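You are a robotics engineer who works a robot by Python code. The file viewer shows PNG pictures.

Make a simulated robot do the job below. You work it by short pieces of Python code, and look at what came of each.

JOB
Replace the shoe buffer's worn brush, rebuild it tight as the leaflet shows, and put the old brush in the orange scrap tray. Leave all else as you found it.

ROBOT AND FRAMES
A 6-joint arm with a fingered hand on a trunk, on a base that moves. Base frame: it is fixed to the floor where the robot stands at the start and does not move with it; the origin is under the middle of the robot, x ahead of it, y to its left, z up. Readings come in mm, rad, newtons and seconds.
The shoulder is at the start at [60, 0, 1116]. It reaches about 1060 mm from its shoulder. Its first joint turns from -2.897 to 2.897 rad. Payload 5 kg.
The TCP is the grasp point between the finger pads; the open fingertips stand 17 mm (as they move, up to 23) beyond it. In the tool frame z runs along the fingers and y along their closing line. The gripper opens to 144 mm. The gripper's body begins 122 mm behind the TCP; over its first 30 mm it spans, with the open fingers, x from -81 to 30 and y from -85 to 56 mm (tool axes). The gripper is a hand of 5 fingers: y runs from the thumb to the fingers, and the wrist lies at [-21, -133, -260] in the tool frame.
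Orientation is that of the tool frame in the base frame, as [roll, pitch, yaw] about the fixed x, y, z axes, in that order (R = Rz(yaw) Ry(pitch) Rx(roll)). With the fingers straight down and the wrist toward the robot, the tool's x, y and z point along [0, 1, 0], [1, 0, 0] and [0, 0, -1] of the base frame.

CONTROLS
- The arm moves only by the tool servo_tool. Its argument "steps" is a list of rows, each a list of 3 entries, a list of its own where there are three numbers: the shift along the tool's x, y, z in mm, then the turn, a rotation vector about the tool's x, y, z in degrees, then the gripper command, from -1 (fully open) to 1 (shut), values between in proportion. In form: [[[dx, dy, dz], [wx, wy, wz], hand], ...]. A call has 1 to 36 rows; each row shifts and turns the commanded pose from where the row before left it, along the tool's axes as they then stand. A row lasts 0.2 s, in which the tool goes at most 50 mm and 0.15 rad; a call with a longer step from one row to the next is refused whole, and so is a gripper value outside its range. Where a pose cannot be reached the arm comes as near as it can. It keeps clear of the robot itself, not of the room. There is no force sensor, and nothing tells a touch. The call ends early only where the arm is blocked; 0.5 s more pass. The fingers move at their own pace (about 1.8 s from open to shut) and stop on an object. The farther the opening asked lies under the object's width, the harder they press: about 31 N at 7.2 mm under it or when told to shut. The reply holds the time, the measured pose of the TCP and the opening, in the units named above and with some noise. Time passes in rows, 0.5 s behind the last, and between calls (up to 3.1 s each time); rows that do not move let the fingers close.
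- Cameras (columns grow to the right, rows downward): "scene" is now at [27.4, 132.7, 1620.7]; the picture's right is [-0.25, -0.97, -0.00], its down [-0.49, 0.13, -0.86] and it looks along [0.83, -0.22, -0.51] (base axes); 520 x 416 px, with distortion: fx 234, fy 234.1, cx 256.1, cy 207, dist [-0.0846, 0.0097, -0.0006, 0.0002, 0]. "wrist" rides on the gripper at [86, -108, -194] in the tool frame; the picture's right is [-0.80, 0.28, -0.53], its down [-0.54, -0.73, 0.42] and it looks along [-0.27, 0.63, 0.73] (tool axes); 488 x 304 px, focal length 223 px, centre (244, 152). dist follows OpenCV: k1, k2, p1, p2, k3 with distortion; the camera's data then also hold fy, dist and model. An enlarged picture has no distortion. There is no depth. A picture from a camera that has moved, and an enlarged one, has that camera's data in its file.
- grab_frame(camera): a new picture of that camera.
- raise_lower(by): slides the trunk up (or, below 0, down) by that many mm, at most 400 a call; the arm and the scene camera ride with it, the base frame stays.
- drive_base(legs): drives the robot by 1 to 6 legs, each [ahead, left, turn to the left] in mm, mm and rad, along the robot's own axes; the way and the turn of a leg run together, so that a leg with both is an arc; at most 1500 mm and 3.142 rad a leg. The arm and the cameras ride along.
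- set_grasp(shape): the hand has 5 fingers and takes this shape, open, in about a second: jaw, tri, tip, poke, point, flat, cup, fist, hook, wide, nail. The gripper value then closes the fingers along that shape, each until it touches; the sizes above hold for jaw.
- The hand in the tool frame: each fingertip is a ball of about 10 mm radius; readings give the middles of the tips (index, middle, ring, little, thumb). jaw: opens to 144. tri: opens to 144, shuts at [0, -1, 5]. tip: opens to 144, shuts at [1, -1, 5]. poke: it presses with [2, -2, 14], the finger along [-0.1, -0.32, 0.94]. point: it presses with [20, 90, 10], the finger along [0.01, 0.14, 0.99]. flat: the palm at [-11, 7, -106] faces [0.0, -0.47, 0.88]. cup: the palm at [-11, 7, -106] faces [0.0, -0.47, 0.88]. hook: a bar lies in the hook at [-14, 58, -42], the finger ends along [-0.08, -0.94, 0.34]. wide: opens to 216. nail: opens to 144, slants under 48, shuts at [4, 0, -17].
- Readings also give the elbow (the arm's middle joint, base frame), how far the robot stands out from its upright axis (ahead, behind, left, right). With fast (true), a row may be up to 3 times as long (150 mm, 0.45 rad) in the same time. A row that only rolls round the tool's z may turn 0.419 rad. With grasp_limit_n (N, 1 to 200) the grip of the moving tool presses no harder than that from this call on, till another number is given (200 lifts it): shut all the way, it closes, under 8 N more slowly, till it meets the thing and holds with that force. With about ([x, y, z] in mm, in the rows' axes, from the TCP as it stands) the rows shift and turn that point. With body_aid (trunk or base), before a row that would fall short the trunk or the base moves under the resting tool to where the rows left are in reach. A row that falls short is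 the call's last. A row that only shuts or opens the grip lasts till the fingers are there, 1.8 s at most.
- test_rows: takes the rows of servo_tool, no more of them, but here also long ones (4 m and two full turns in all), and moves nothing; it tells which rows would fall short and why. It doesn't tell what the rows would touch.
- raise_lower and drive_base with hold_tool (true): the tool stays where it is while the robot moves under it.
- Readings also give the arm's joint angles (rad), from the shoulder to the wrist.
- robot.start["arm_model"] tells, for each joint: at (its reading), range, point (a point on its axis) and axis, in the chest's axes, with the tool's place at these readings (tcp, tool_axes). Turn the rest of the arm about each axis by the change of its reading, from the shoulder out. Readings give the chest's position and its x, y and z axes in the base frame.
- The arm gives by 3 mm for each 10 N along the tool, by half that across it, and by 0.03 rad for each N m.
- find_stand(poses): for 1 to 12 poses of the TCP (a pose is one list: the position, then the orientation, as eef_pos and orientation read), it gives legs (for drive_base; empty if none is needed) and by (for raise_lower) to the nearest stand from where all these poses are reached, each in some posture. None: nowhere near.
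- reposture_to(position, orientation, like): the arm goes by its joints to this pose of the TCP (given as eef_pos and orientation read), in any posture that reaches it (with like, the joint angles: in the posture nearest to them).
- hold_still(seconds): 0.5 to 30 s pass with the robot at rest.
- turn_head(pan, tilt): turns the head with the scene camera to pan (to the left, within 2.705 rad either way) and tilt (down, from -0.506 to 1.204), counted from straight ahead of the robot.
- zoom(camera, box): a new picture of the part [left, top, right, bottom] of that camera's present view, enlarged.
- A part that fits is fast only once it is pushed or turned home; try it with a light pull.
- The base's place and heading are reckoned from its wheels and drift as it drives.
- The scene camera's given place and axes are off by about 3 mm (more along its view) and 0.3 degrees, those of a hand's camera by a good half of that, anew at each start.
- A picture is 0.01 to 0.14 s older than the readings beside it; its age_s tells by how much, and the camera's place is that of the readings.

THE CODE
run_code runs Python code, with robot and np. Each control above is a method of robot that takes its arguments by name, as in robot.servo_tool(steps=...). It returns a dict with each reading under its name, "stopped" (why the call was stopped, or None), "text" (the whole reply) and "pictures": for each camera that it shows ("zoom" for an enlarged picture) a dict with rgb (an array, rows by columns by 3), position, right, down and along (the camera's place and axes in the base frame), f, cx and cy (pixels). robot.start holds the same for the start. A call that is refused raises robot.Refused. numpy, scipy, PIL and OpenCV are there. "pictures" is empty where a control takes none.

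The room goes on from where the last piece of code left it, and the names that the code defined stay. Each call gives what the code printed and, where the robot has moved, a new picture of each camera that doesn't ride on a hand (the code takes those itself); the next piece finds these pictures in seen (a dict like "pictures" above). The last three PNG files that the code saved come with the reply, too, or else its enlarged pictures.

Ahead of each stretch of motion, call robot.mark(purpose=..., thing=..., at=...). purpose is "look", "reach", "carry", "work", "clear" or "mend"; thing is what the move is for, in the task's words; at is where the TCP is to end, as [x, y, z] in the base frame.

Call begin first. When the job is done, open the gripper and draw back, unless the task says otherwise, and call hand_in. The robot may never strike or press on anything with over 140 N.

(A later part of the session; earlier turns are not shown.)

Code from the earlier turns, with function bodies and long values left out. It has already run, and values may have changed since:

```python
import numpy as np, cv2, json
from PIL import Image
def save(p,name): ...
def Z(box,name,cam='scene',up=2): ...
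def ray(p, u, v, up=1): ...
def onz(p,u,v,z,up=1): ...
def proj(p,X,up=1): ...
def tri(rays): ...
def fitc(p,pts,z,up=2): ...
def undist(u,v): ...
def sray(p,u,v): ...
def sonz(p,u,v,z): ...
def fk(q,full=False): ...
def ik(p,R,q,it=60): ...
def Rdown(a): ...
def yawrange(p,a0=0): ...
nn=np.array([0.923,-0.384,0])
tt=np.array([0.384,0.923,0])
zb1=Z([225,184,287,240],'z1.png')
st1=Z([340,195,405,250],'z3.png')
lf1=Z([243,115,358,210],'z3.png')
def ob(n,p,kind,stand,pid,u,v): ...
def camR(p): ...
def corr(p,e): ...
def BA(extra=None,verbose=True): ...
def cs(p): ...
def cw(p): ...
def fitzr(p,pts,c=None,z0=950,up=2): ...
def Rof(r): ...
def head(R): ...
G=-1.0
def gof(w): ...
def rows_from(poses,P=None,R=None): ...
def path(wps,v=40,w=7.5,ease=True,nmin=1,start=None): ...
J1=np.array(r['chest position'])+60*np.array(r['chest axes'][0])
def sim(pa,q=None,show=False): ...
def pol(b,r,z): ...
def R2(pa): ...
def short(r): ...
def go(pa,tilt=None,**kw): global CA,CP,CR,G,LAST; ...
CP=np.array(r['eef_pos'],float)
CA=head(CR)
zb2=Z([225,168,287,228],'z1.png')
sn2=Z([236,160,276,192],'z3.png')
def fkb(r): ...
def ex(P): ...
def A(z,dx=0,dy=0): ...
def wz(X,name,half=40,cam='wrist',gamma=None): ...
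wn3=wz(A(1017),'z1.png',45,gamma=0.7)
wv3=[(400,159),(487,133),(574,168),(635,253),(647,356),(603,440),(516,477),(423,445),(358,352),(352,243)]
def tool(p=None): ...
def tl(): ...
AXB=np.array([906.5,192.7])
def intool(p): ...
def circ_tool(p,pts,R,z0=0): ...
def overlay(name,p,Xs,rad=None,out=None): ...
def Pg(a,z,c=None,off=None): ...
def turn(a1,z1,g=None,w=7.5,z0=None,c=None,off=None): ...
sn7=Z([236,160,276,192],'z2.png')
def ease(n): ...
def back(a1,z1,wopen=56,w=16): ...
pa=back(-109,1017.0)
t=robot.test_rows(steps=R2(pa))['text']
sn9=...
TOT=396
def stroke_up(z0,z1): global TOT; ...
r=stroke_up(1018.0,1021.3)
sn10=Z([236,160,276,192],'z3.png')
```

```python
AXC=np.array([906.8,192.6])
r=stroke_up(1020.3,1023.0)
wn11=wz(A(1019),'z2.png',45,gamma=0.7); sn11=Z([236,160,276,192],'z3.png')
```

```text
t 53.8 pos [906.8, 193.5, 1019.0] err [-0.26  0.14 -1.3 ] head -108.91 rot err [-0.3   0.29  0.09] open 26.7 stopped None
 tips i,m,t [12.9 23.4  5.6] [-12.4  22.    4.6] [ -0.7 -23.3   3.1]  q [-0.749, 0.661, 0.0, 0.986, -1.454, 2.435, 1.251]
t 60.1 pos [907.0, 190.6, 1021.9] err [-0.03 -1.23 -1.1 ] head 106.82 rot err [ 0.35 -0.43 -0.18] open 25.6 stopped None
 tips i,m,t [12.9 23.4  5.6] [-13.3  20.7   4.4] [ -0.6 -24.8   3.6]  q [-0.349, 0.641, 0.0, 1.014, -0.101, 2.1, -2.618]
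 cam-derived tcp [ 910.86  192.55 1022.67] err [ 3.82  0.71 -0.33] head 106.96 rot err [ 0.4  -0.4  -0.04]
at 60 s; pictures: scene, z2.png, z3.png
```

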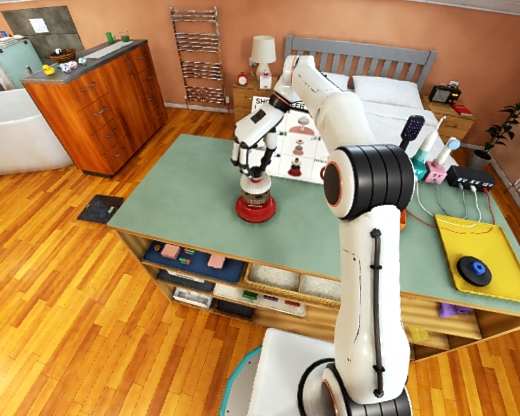

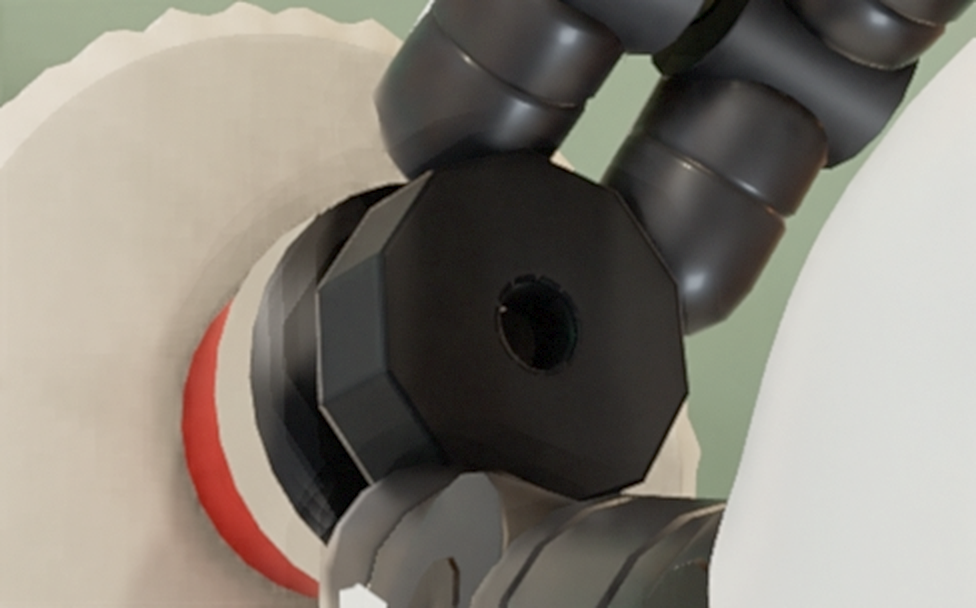

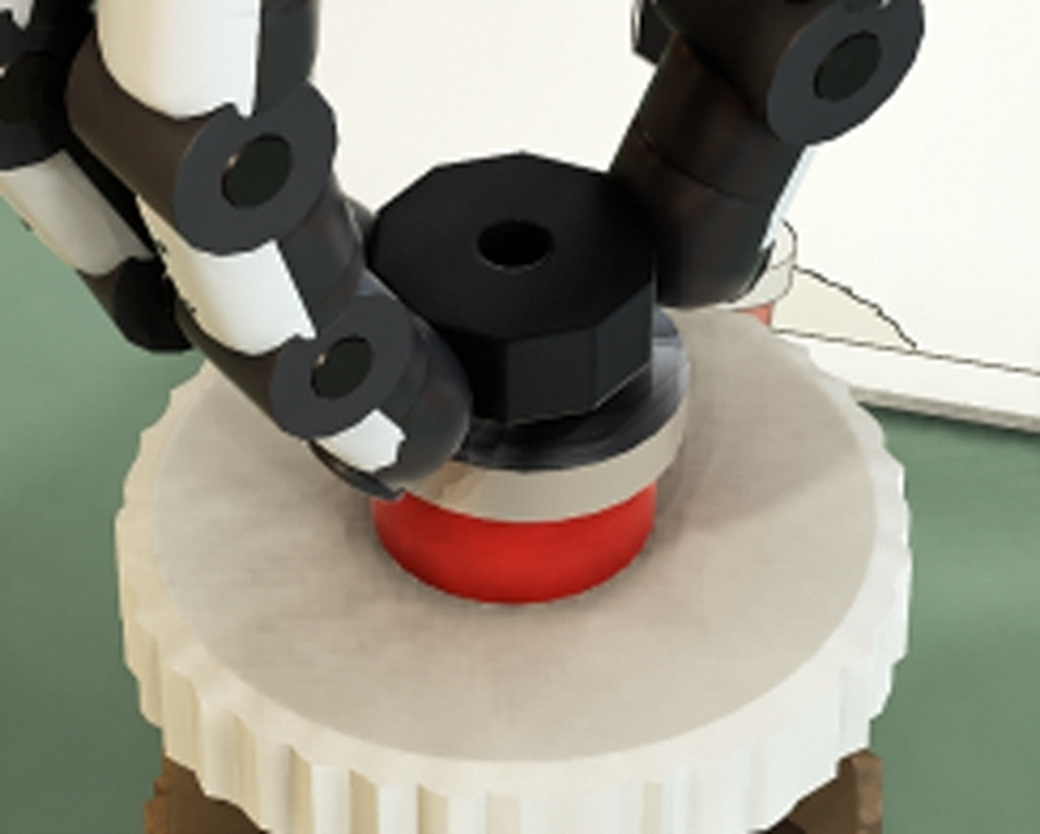

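```python
def nuttop(p):
    a=p['rgb'].astype(float).mean(2); out=[]
    for c in range(238,282):
        col=a[30:140,c]; k=np.argmax(col<120); 
        out.append(30+k-1+(col[k-1]-120)/(col[k-1]-col[k]))
    return np.mean(out)*2
print([round(nuttop(p),1) for p in (sn7,sn9,sn10,sn11)])
prev=nuttop(sn11); zg=1021.0
for i in range(2):
    r=stroke_up(zg,zg+3.0); zg+=0.75
    sn=Z([236,160,276,192],'z%d.png'%(i+1)); t=nuttop(sn); print('TOT',TOT,'rise px',prev-t); 
    d=prev-t; prev=t
    if r['stopped'] or d>7 or d<2.5: break
wn12=wz(A(1021),'z3.png',45,gamma=0.7)
```

```text
[np.float64(169.9), np.float64(164.4), np.float64(160.6), np.float64(155.7)]
t 66.9 pos [907.5, 193.6, 1019.5] err [ 0.44  0.24 -1.5 ] head -108.96 rot err [-0.01  0.07  0.04] open 28.0 stopped None
 tips i,m,t [12.9 23.4  5.6] [-13.4  21.9   4.3] [ -0.2 -22.7   3.1]  q [-0.745, 0.66, 0.0, 0.988, -1.445, 2.429, 1.257]
t 73.2 pos [908.6, 191.3, 1022.1] err [ 1.57 -0.53 -1.9 ] head 106.94 rot err [ 0.01 -0.36 -0.06] open 26.2 stopped None
 tips i,m,t [12.6 20.6  4.6] [-11.9  21.    3.8] [  0.4 -24.3   4.3]  q [-0.351, 0.637, 0.0, 1.018, -0.105, 2.096, -2.616]
 cam-derived tcp [ 908.18  191.48 1023.27] err [ 1.14 -0.35 -0.73] head 106.99 rot err [ 0.17 -0.54 -0.01]
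TOT 1044 rise px 5.030928349608928
t 80.1 pos [908.3, 193.8, 1021.2] err [ 1.24  0.44 -0.55] head -109.25 rot err [-0.03  0.01 -0.25] open 27.1 stopped None
 tips i,m,t [12.6 20.6  4.6] [-13.6  21.6   5. ] [  0.4 -24.4   3.1]  q [-0.745, 0.661, 0.0, 0.981, -1.456, 2.442, 1.248]
t 86.4 pos [907.7, 192.5, 1023.0] err [ 0.67  0.67 -1.75] head 106.77 rot err [ 0.28 -0.4  -0.24] open 25.7 stopped None
 tips i,m,t [12.9 20.9  4.9] [-12.7  21.3   4.8] [  1.  -25.5   4.1]  q [-0.349, 0.637, 0.0, 1.016, -0.101, 2.1, -2.615]
 cam-derived tcp [ 908.98  191.88 1023.11] err [ 1.94  0.05 -1.64] head 106.87 rot err [ 0.49 -0.44 -0.13]
TOT 1260 rise px 4.982452856992609
at 86 s; pictures: scene, z1.png, z2.png, z3.png
```

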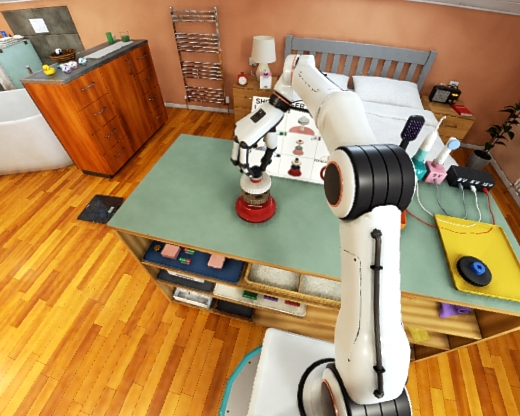

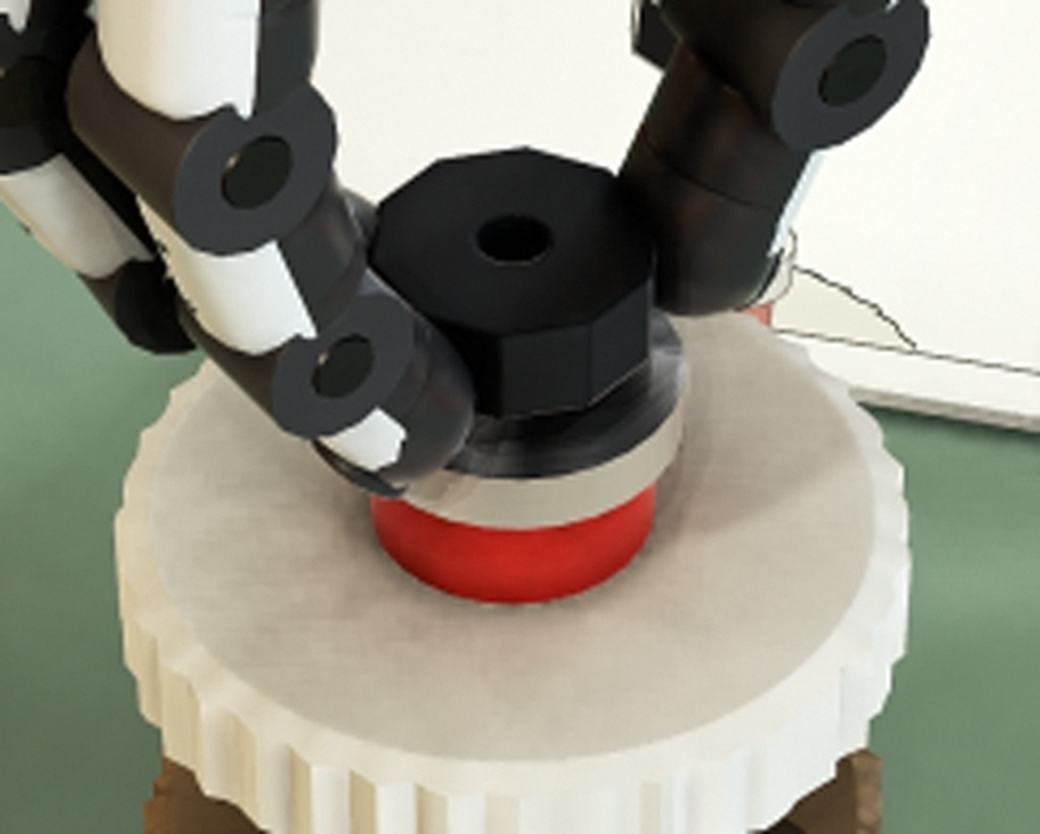

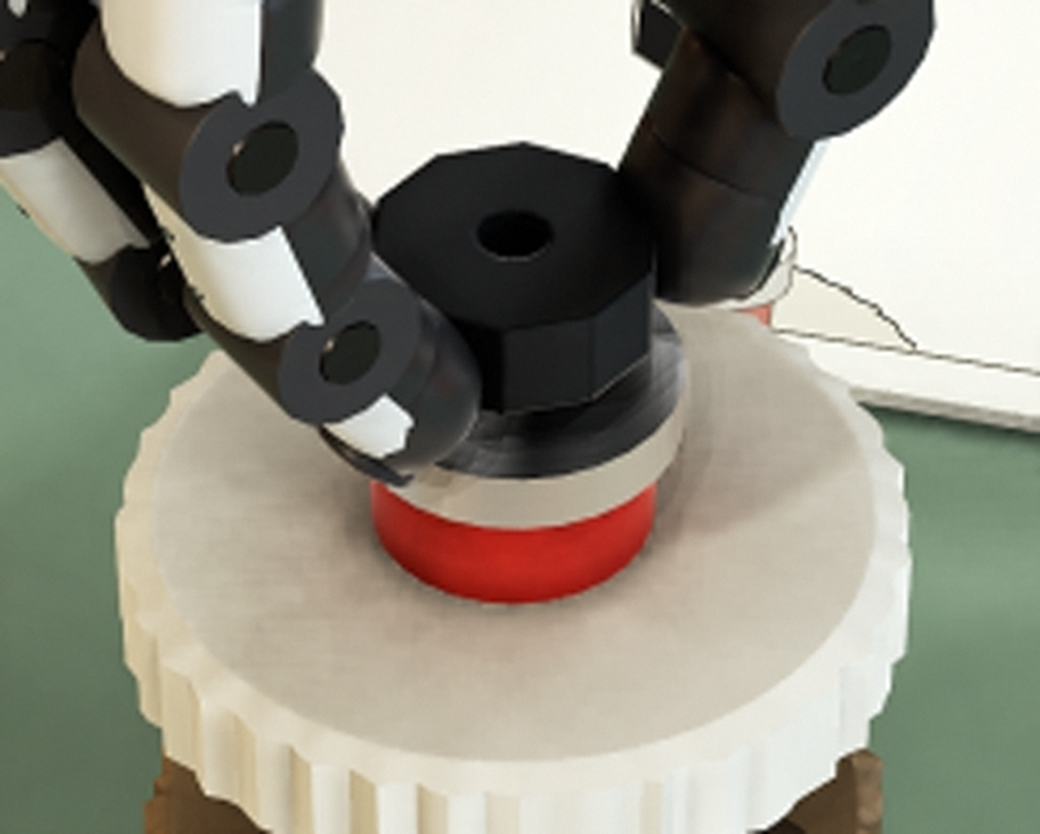

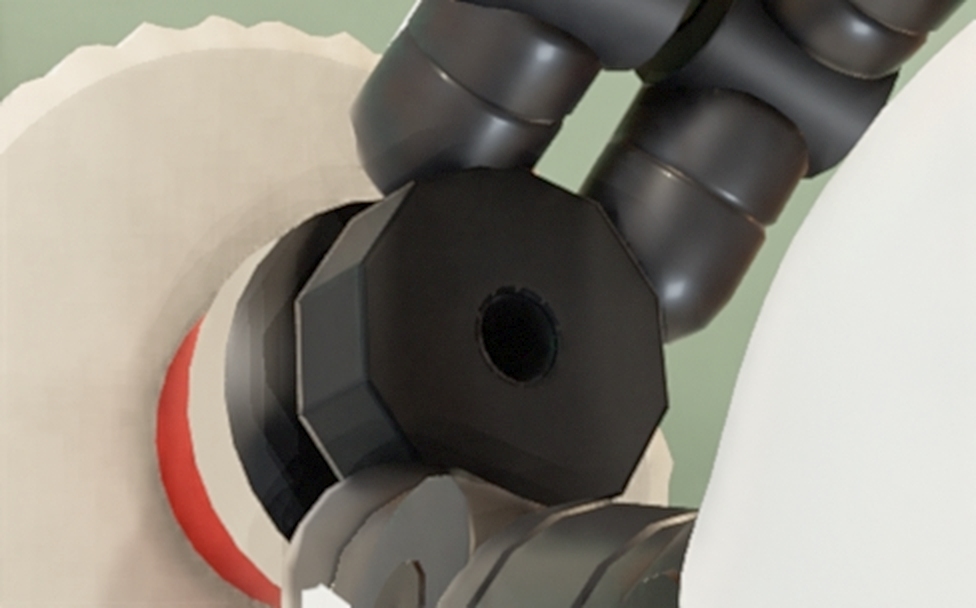

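```python
for i in range(4):
    r=stroke_up(zg,zg+3.0); zg+=0.75
    sn=Z([236,160,276,192],'z%d.png'%(i%2+1)); t=nuttop(sn); print('TOT',TOT,'rise px',prev-t); 
    d=prev-t; prev=t
    if r['stopped'] or d>6.5 or d<3.5: break
wn12=wz(A(1023),'z3.png',45,gamma=0.7)
```

```text
t 93.3 pos [908.1, 192.4, 1021.8] err [ 1.04 -0.96 -0.7 ] head -109.37 rot err [-0.07  0.08 -0.37] open 26.9 stopped None
 tips i,m,t [12.1 21.9  4.9] [-13.   22.4   4.6] [  1.2 -23.5   2.7]  q [-0.745, 0.665, 0.0, 0.974, -1.464, 2.454, 1.241]
t 99.7 pos [906.3, 191.4, 1025.3] err [-0.73 -0.43 -0.2 ] head 106.59 rot err [-0.23  0.05 -0.41] open 25.6 stopped None
 tips i,m,t [13.4 21.3  4.7] [-11.3  22.1   5.1] [  1.5 -25.3   3.5]  q [-0.353, 0.639, 0.0, 1.005, -0.112, 2.108, -2.606]
 cam-derived tcp [ 907.46  191.95 1026.86] err [0.42 0.12 1.36] head 106.59 rot err [-0.12 -0.15 -0.41]
TOT 1476 rise px 17.820506492957307
at 100 s; pictures: scene, z1.png, z3.png
```

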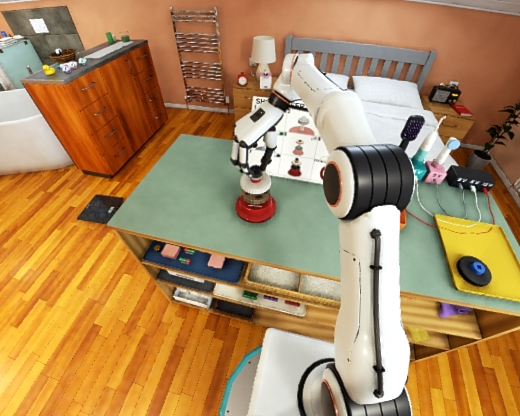

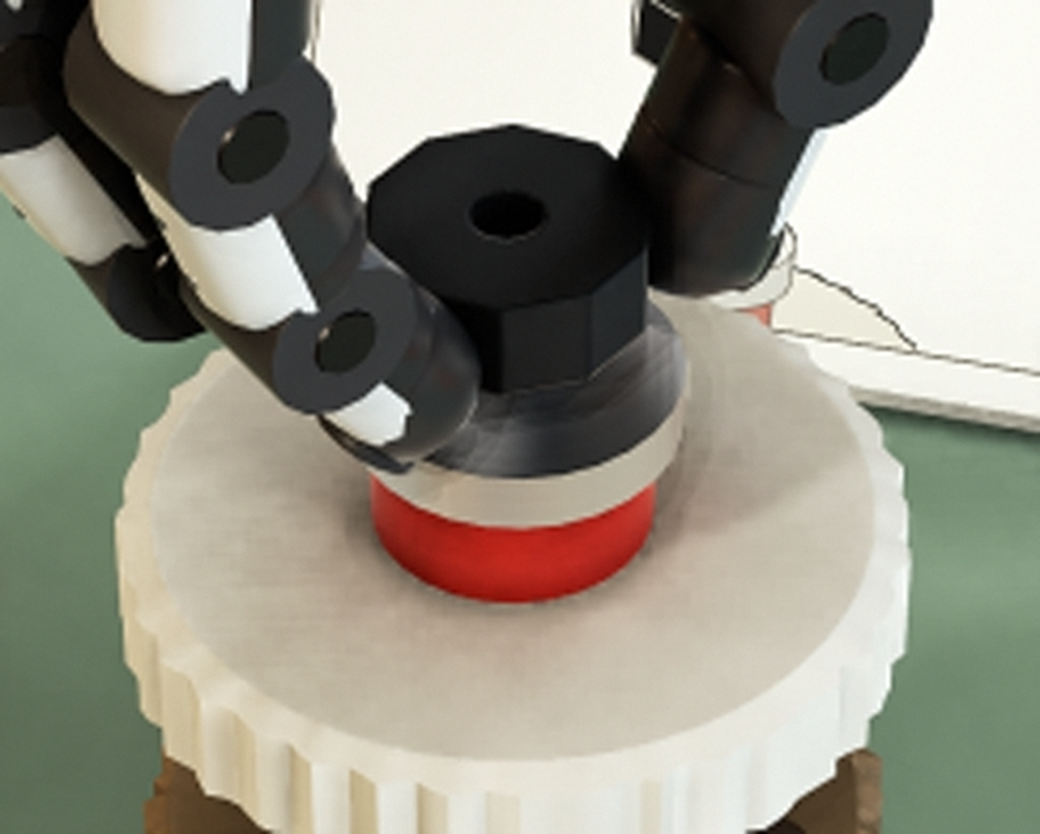

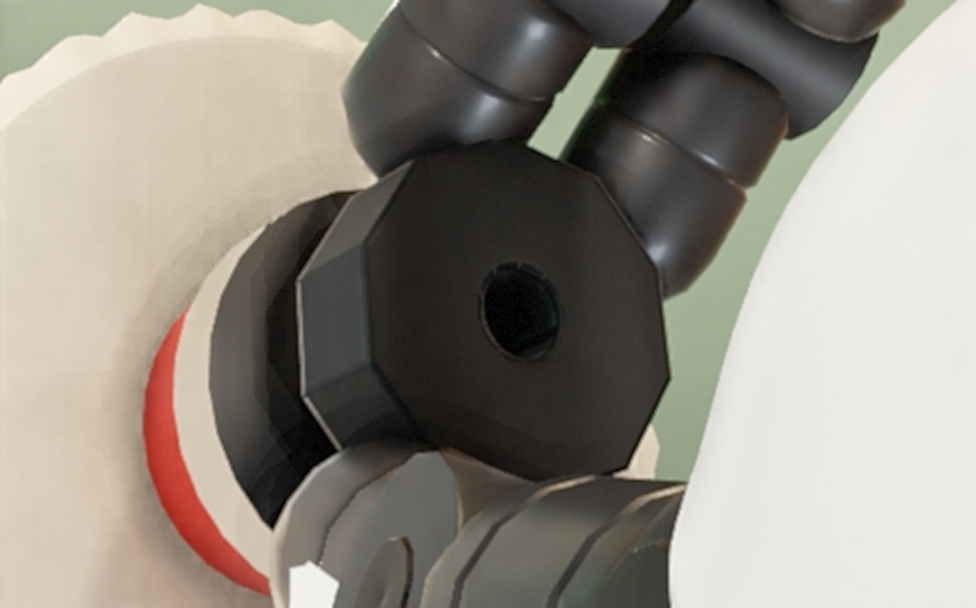

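```python
p=cs(zb1)
def zfront(p,u,v,R,c=None):
    c=AXB if c is None else c
    from scipy.optimize import brentq
    o,d=ray(p,u,v,2); 
    # first hit with the cylinder
    a=d[0]**2+d[1]**2; b=2*((o[:2]-c)@d[:2]); cc=((o[:2]-c)**2).sum()-R*R
    t=(-b-np.sqrt(b*b-4*a*cc))/2/a; return (o+t*d)[2]
print('base bottom',zfront(p,512,814,75.5),zfront(cs(zb2),512,767,75.5))
p=cs(sn2)
print('nut top',zfront(p,507,352,17.9),'nut bot',zfront(p,507,440,17.9),'washer',zfront(p,513,481,21),zfront(p,513,530,21),'hub bot',zfront(p,513,603,18),'wheel',zfront(p,513,760,46.3))
q=intool(wn3)
print(circ_tool(wn3,wv3,17.9))
print('nut bottom',circ_tool(wn3,[(295,274),(300,385),(365,473),(460,502),(335,192)],17.9))
print('washer top',circ_tool(wn3,[(248,330),(262,250),(305,187),(350,161),(265,420),(310,487),(380,530),(440,539),(520,515)],21))
print('washer bot',circ_tool(wn3,[(214,350),(225,275),(232,440),(280,505),(345,545)],21))
wv12=[(419,176),(598,203),(657,294),(666,405),(622,494),(372,379),(364,264)]
print('held nut',circ_tool(wn12,wv12,17.9))
print({k:v for k,v in wn12.items() if k in('cx','cy','f')})
def nt(n,t,z): return n*nn+t*tt+[0,0,z]
p=cs(st1)
for uv in [(245,95),(825,240),(832,678),(185,500)]: X=onz(p,*uv,876,2); print(X,X@nn,X@tt)
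p=cs(lf1)
for uv in [(38,643),(835,780)]: X=onz(p,*uv,841,2); print(X,X@nn,X@tt)
print(J1@nn,J1@tt,A(0)@nn,A(0)@tt)
```

```text
base bottom 841.1218568542259 840.5073660891194
nut top 1019.7143592928172 nut bot 1005.756485238388 washer 1001.8997541435185 993.8888253181151 hub bot 978.9286203331429 wheel 979.1625892820103
(array([-1.82, -0.15, 23.01]), np.float64(0.1430981781368672))
nut bottom (array([ 1.04, -3.28, 28.36]), np.float64(0.32514126950912114))
washer top (array([-1.66, -0.51, 39.52]), np.float64(0.17842236276619872))
washer bot (array([-1.4 , -0.64, 47.61]), np.float64(0.1583746288396739))
held nut (array([-3.36, -0.38,  2.53]), np.float64(0.327698668895696))
{'f': 1207.3, 'cx': 276.5, 'cy': -102.8}
[ 932.89 -241.3   876.  ] 953.717711520899 135.51537905645947
[ 857.91 -376.69  876.  ] 936.5019257604062 -18.242058220666586
[ 724.28 -301.24  876.  ] 784.1865675056692 0.07966059217582257
[ 799.35 -164.61  876.  ] 801.0113340967848 155.0159142930514
[1117.67  209.33  841.  ] 951.2251203804499 622.4015336542068
[ 959.29 -181.11  841.  ] 954.968854102111 201.20288838505948
249.146722 209.491036 762.7027 525.9581
at 100 s; pictures: none, as the robot has not moved
```

```python
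wv12=[(510,138),(598,178),(657,262),(670,377),(628,468),(372,362),(368,246),(413,160)]
print('held nut',circ_tool(wn12,wv12,17.9))
NUT_OFF_POSE=(CP.copy(),CA)
robot.mark(purpose='carry',thing="shoe buffer's nut",at=[843,-4,858])
P0=CP.copy()
r=go([(P0+[0,-0.4,dz],CA,G) for dz in (3,9,18,28,34)]); tl()
wn13=wz(A(1030),'z1.png',70,gamma=0.7); sn13=Z([236,152,276,184],'z2.png')
```

```text
held nut (array([-2.01,  0.67,  0.59]), np.float64(0.32464286783074314))
t 101.2 pos [908.1, 191.9, 1059.0] err [ 1.07  0.47 -0.5 ] head 106.54 rot err [-0.23  0.05 -0.46] open 25.6 stopped None
 tips i,m,t [13.4 21.3  4.7] [-11.5  21.3   6.1] [  1.5 -25.3   3.5]  q [-0.353, 0.649, 0.0, 0.908, -0.173, 2.224, -2.621]
 cam-derived tcp [ 907.46  192.59 1060.23] err [0.43 1.16 0.73] head 106.58 rot err [-0.26 -0.   -0.42]
at 101 s; pictures: scene, z1.png, z2.png
```

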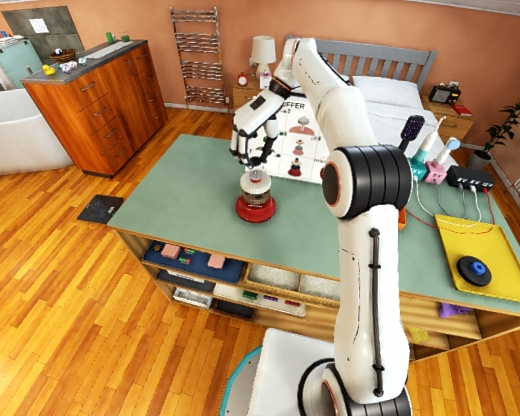

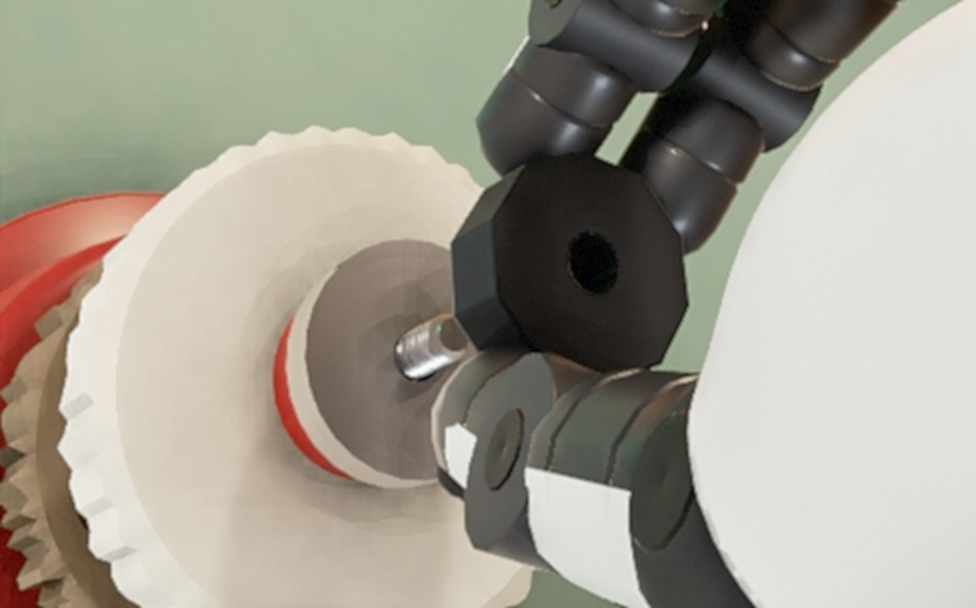

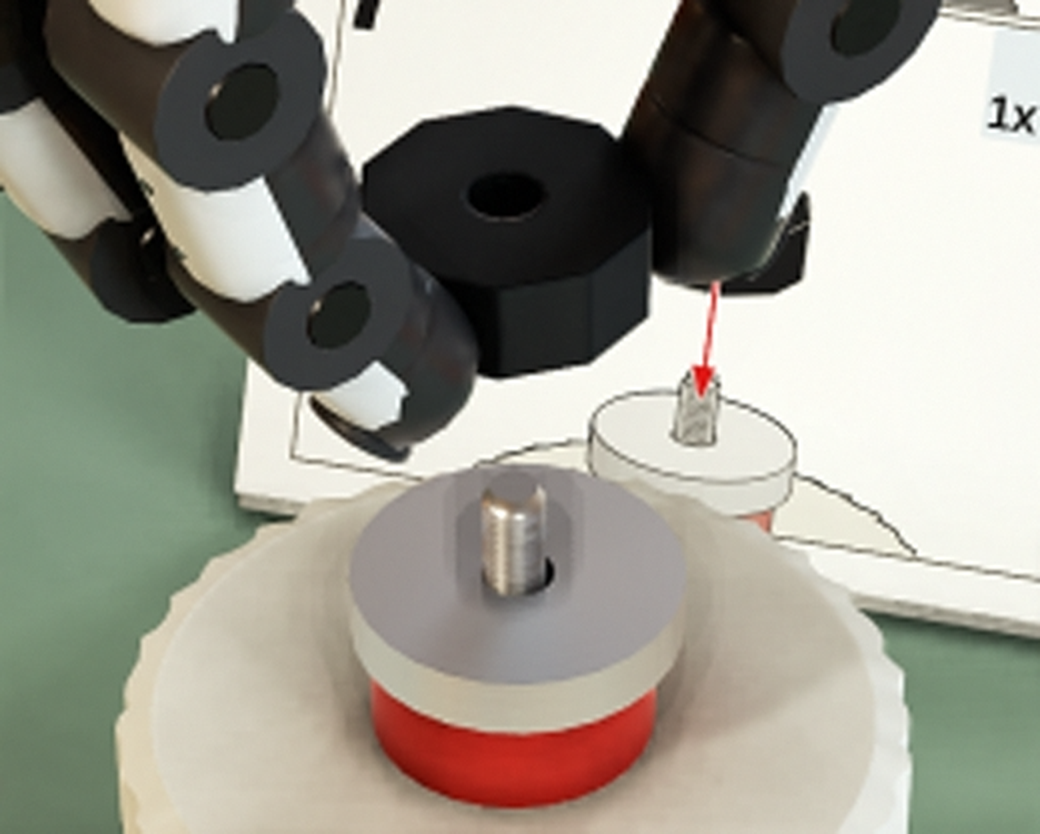

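```python
def bearing(P): return np.degrees(np.arctan2(P[1]-J1[1],P[0]-J1[0]))
S_NUT=nt(800,305,0); S_WHITE=nt(680,200,0); S_GREEN=nt(675,360,0)
for S in (S_NUT,S_WHITE,S_GREEN): print(S,bearing(S),np.linalg.norm(S[:2]-J1[:2]))
def up(S,z): return np.array([S[0],S[1],z],float)
a_nut=72.
mid=0.45*A(0)+0.55*S_NUT
pa=path([(up(mid,1045),88,G),(up(S_NUT,930),a_nut+2,G),(up(S_NUT,863),a_nut,G)],v=36)
print(len(pa),sim(pa)); t=robot.test_rows(steps=R2(pa))['text']; print(t)
for p_,a_,g_ in pa: print(p_,round(a_),round(np.linalg.norm(p_[:2]-AXB)))
```

```text
[855.52 -25.69   0.  ] -12.762976399920712 558.7268488027044
[704.44 -76.52   0.  ] -23.868528113825377 430.6748852533659
[761.26  73.08   0.  ] -3.133052311297907 451.341616863546
11 (array([ 0.06,  0.53,  0.  ,  1.59,  0.27,  1.45, -2.44]), np.float64(0.09504300868940396))
every row is in reach
fingertips at the last pose, as now bent (base frame): [[848.0, -1.0, 857.0], [872.0, -8.0, 856.0], [886.0, -43.0, 955.0], [901.0, -49.0, 962.0], [845.0, -48.0, 858.0]]
[ 903.16  175.42 1059.24] 104 18
[ 895.71  144.64 1057.29] 99 49
[ 887.16  109.08 1052.65] 94 86
[ 879.64   77.55 1046.23] 89 118
[ 872.56   47.49 1033.65] 85 149
[ 865.29   16.35 1008.61] 81 181
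[859.22  -9.73 976.26] 77 208
[855.82 -24.41 941.94] 75 223
[855.52 -25.69 908.44] 73 224
[855.52 -25.69 878.59] 72 224
[855.52 -25.69 863.  ] 72 224
at 101 s; pictures: scene
```

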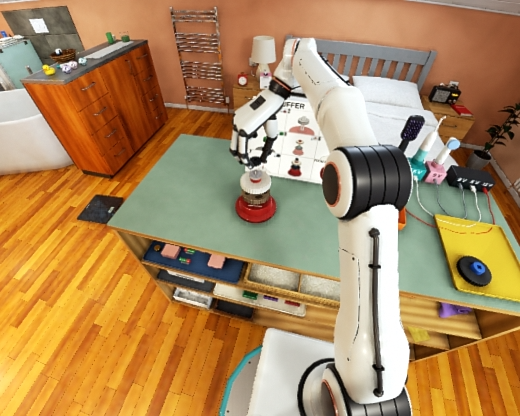

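```python
r=go(pa); tl()
wn14=wz(up(S_NUT,855),'z1.png',70,gamma=0.7); sn14=wz(up(S_NUT,855),'z2.png',25,'scene',gamma=0.7)
w14=robot.grab_frame(camera='wrist')['pictures']['wrist']; Image.fromarray(w14['rgb']).resize((976,608),Image.LANCZOS).save('z3.png')
```

```text
t 104.4 pos [854.6, -23.9, 863.2] err [-0.92  1.79  0.2 ] head 71.69 rot err [-0.34 -0.01 -0.31] open 25.6 stopped None
 tips i,m,t [13.4 21.3  4.7] [-11.5  21.3   6.1] [  1.5 -25.3   3.5]  q [0.061, 0.524, 0.0, 1.595, 0.274, 1.436, -2.431]
 cam-derived tcp [855.68 -24.77 864.13] err [0.16 0.92 1.13] head 71.68 rot err [-0.21 -0.1  -0.32]
at 104 s; pictures: scene, z1.png, z2.png, z3.png
```

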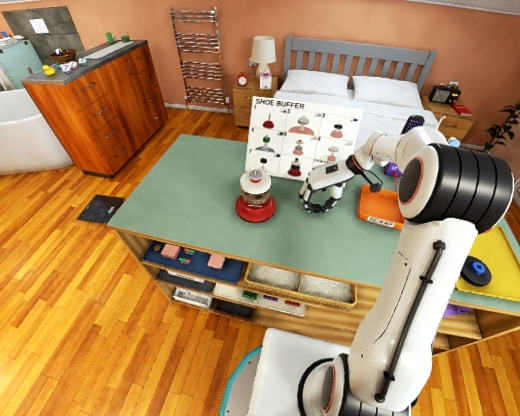

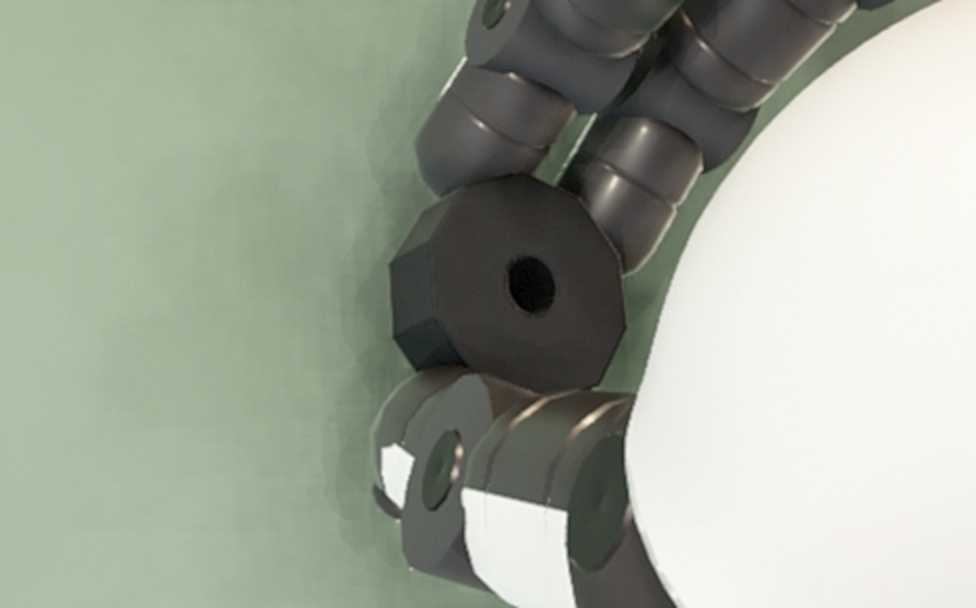

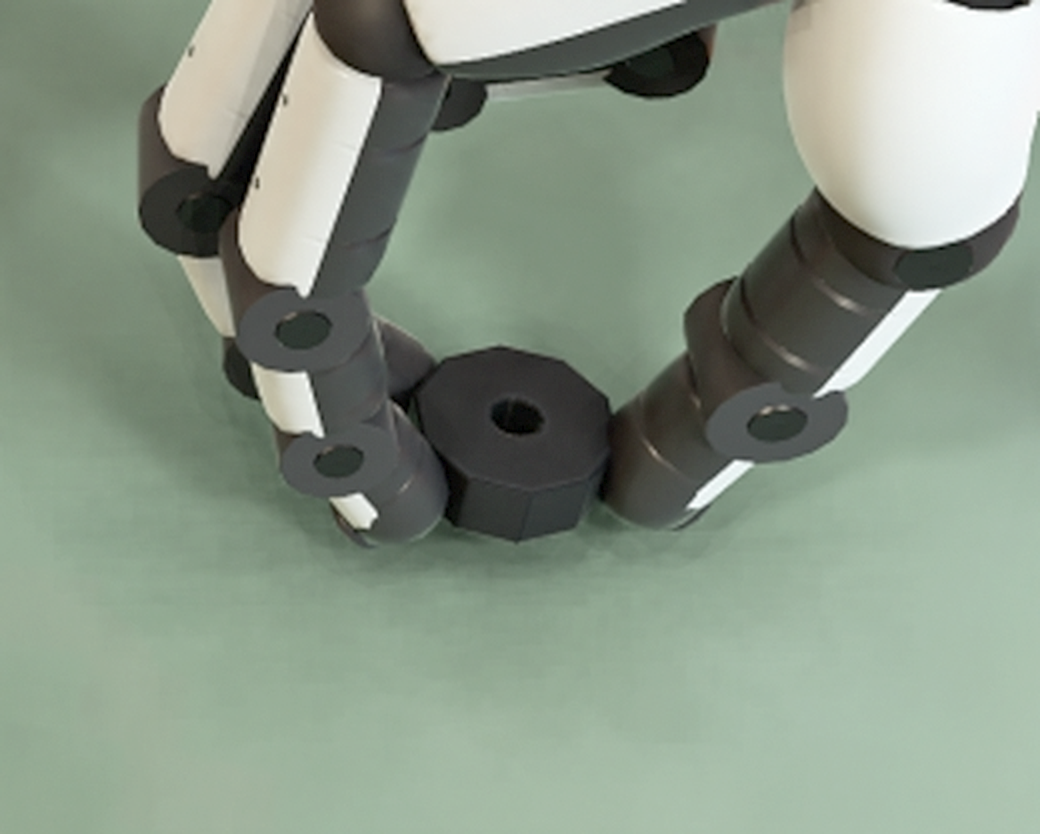

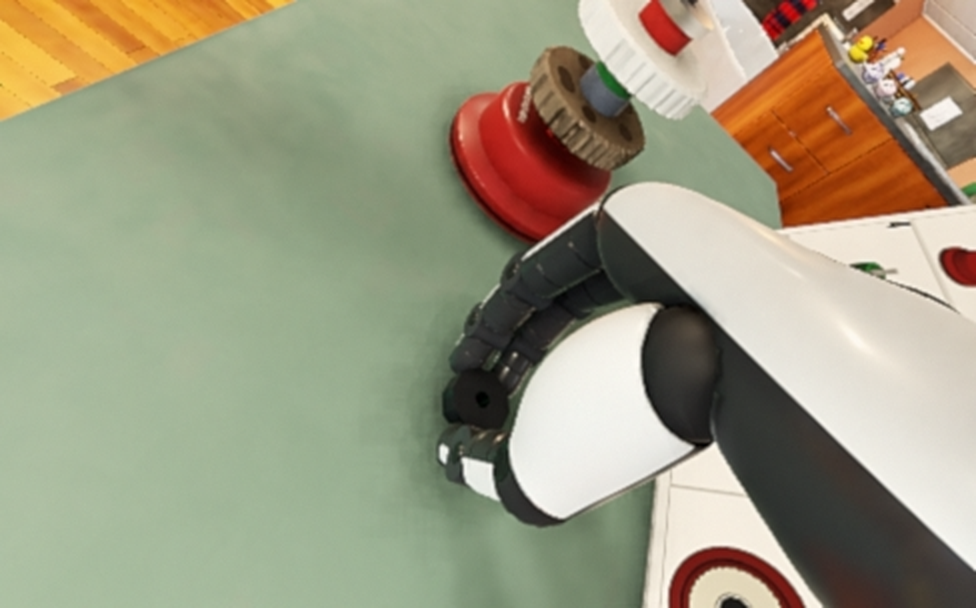

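```python
ws1=Z([215,30,335,125],'z1.png','wrist')
ws2=Z([260,0,370,70],'z2.png','wrist')
def rings(name,p,lst,c=None,out=None):
    c=AXB if c is None else c
    im=cv2.imread(name); t=np.linspace(0,6.2832,90)
    for z,R in lst:
        Q=proj(p,np.c_[c[0]+R*np.cos(t),c[1]+R*np.sin(t),np.full_like(t,z)],2)
        for q_ in Q: cv2.circle(im,(int(round(q_[0])),int(round(q_[1]))),1,(255,255,0),-1)
    cv2.imwrite(out or name,im)
rings('z1.png',cw(ws1),[(841,75.5)])
rings('z2.png',cw(ws2),[(1002,21),(994,21),(979,18),(931,18),(945,18),(1016,4)])
```

```text
at 104 s; pictures: z1.png, z2.png
```

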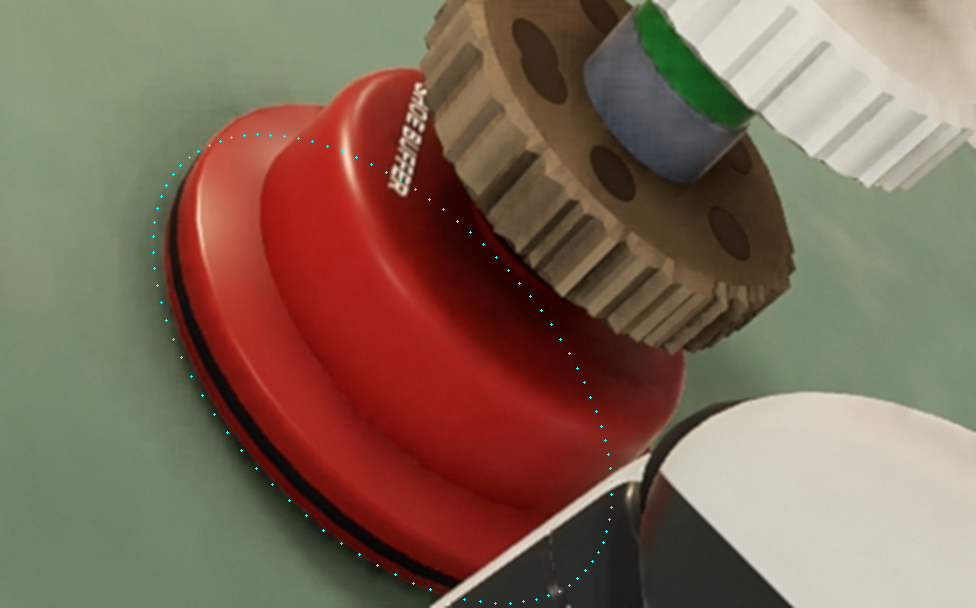

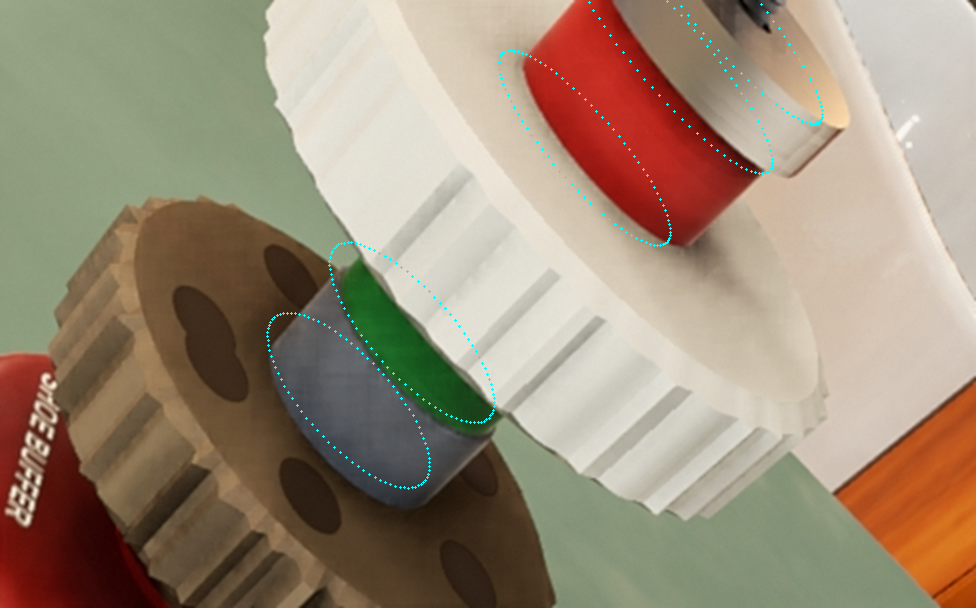

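```python
r=go([(up(S_NUT,860.5),a_nut,G),(up(S_NUT,858.3),a_nut,G)]); tl()
wn15a=wz(up(S_NUT,855),'z1.png',45,gamma=0.7)
robot.mark(purpose='clear',thing="shoe buffer's nut",at=[855,-26,900])
r=go([(CP,CA,gof(34)),(CP,CA,gof(52))]); tl()
wn15=wz(up(S_NUT,855),'z2.png',45,gamma=0.7); sn15=wz(up(S_NUT,855),'z3.png',20,'scene',gamma=0.7)
```

```text
t 105.1 pos [853.2, -24.2, 860.1] err [-2.32  1.49  1.8 ] head 71.69 rot err [-0.34 -0.01 -0.31] open 25.6 stopped None
 tips i,m,t [13.4 21.3  4.7] [-11.5  21.3   6.1] [  1.5 -25.3   3.5]  q [0.061, 0.525, 0.0, 1.604, 0.281, 1.426, -2.435]
 cam-derived tcp [854.82 -24.06 859.74] err [-0.7   1.63  1.44] head 71.71 rot err [-0.25 -0.04 -0.29]
t 107.0 pos [853.3, -24.3, 860.3] err [-2.22  1.39  2.  ] head 71.69 rot err [-0.34 -0.01 -0.31] open 53.4 stopped None
 tips i,m,t [11.2 36.   4.9] [-11.6  36.    4.9] [  0.2 -37.6   4.2]  q [0.061, 0.525, 0.0, 1.604, 0.281, 1.426, -2.435]
 cam-derived tcp [854.8  -24.09 859.97] err [-0.72  1.59  1.67] head 71.71 rot err [-0.26 -0.06 -0.29]
at 107 s; pictures: scene, z1.png, z2.png, z3.png
```

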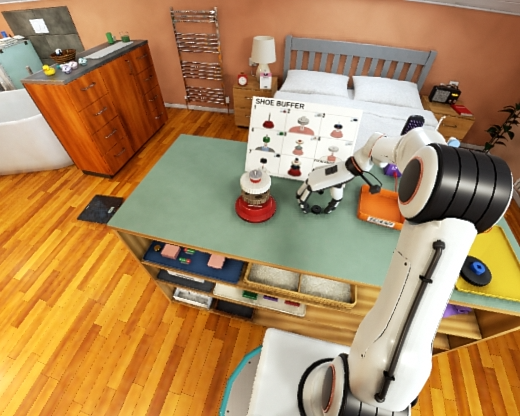

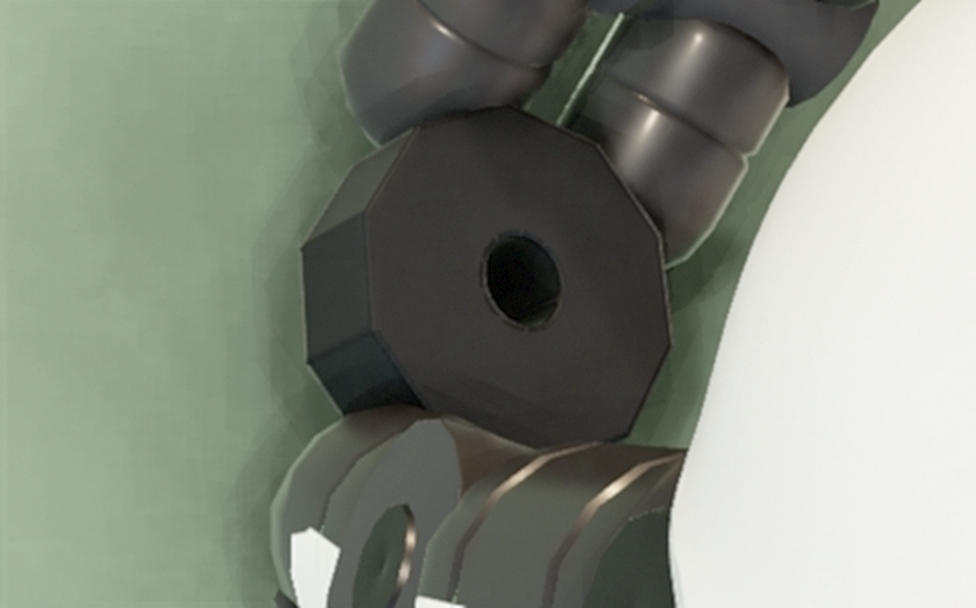

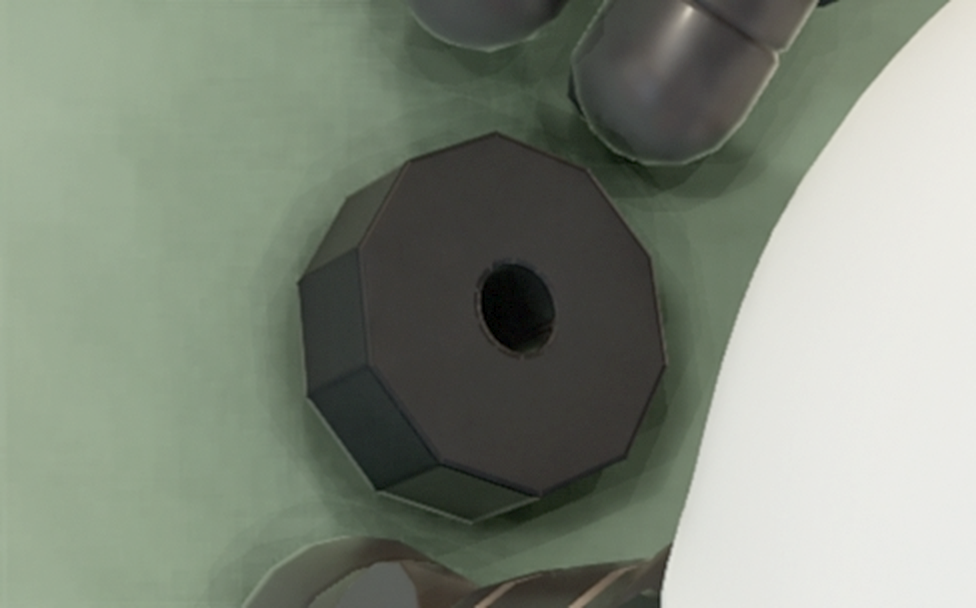

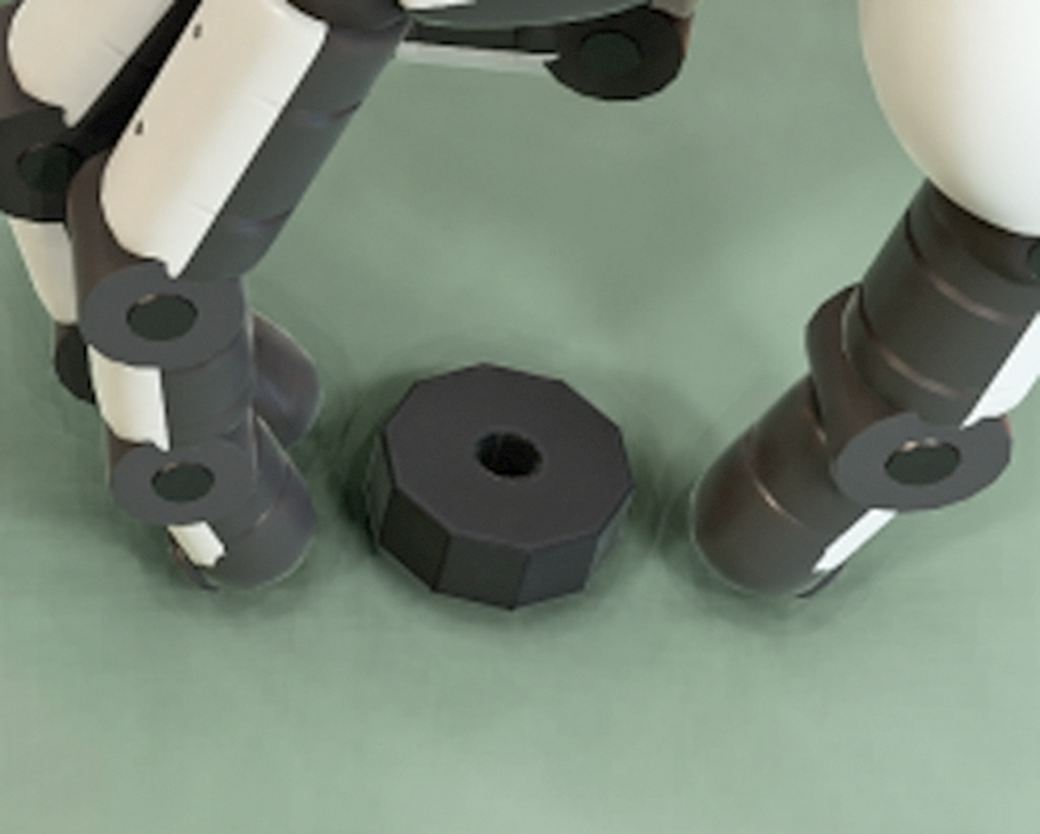

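```python
wv15=[(497,131),(585,169),(650,255),(667,365),(626,459),(540,495),(441,462),(369,364),(359,247),(409,160)]
x,e_=circ_tool(wn15,wv15,17.9); print(x,e_)
q=intool(wn15)
# height of the prism from a vertical edge
for top,bot in [((369,364),(307,397)),((359,247),(298,283)),((441,462),(377,491))]:
    T=onz(q,*top,x[2],2); o,d=ray(q,*bot,2); s=((T-o)[:2]@d[:2])/(d[:2]@d[:2]); print((o+s*d)[2]-x[2],(o+s*d-T)[:2])
Pt,Rt=tool(wn15); print('nut top base',Pt+Rt@x, np.array(r['eef_pos'])+Rof(r)@x)
print(tri([ray(cs(sn15),509,454,2),ray(cw(wn15),515,308,2)]))
NUT_TOOL=x.copy(); NUT_CP=CP.copy()
print(circ_tool(wn15a,[(511,103),(598,143),(660,232),(672,345),(630,437),(373,329),(368,211),(417,127)],17.9))
```

```text
[-3.47 -1.05  2.88] 0.12395722891079686
12.604935746479704 [-0.13 -0.11]
12.654121216397051 [-0.05 -0.04]
12.411003403473252 [-0.13 -0.13]
nut top base [857.77 -26.19 857.1 ] [856.26 -26.4  857.43]
(array([857.59, -25.81, 854.72]), [1.1945574557400733, 1.1945574557401557])
(array([-1.67,  0.14, -0.51]), np.float64(0.24567973255890152))
at 107 s; pictures: none, as the robot has not moved
```

```python
AXC=np.array([906.7,192.0]); OFF=np.array([-0.8,0.5,0])
robot.mark(purpose='reach',thing="washer",at=[906.5,192,1003.5])
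mid=0.45*A(0)+0.55*S_NUT
pa=path([(up(S_NUT,925),a_nut+1,gof(58)),(up(mid,1040),82,gof(64)),(Pg(90,1050)+[-4,-14,0],89,gof(64)),(Pg(90,1025),90,gof(64)),(Pg(90,1003),90,gof(62))],v=36)
for p_,a_,g_ in pa: print(p_,round(a_),round(np.linalg.norm(p_[:2]-AXB)))
print(sim(pa))
```

```text
[855.52 -25.69 873.84] 72 224
[855.52 -25.69 903.62] 73 224
[855.82 -24.4  937.07] 73 223
[859.27  -9.79 971.7 ] 75 208
[ 865.36   16.15 1004.39] 77 181
[ 872.6    47.21 1029.33] 80 149
[ 879.58   77.52 1040.93] 82 118
[ 887.63  114.53 1045.88] 85 80
[ 896.21  153.75 1049.11] 87 40
[ 903.19  182.17 1047.35] 89 11
[ 905.9   191.5  1017.89] 90 1
[ 905.9  191.5 1003. ] 90 1
(array([-0.33,  0.51,  0.  ,  1.26,  0.11,  1.74, -2.28]), np.float64(0.08214937897677155))
at 107 s; pictures: none, as the robot has not moved
```

```python
def reach(wps,final,v=36):
    pa=path(wps,v=v); p,a,g=pa[-1]
    return pa+[(up(p,z),a,g) for z in final]
pa=reach([(up(S_NUT,925),a_nut+1,gof(58)),(up(mid,1035),82,gof(64)),(Pg(90,1046)+[-7,-28,0],89,gof(64)),(Pg(90,1034),90,gof(64))],[1020,1009,1002.5])
r=go(pa); tl()
wn16=wz(A(1002),'z1.png',50,gamma=0.8); sn16=Z([236,160,276,192],'z2.png')
```

```text
t 110.8 pos [905.1, 191.0, 1002.0] err [-0.8 -0.5 -0.5] head 89.22 rot err [-0.09  0.   -0.78] open 64.1 stopped None
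 tips i,m,t [11.7 42.1  5.1] [-12.2  41.2   5.3] [ -0.2 -43.1   3.7]  q [-0.328, 0.504, 0.0, 1.272, 0.122, 1.728, -2.269]
 cam-derived tcp [ 904.83  191.06 1002.84] err [-1.07 -0.44  0.34] head 89.32 rot err [ 0.06  0.04 -0.68]
at 111 s; pictures: scene, z1.png, z2.png
```

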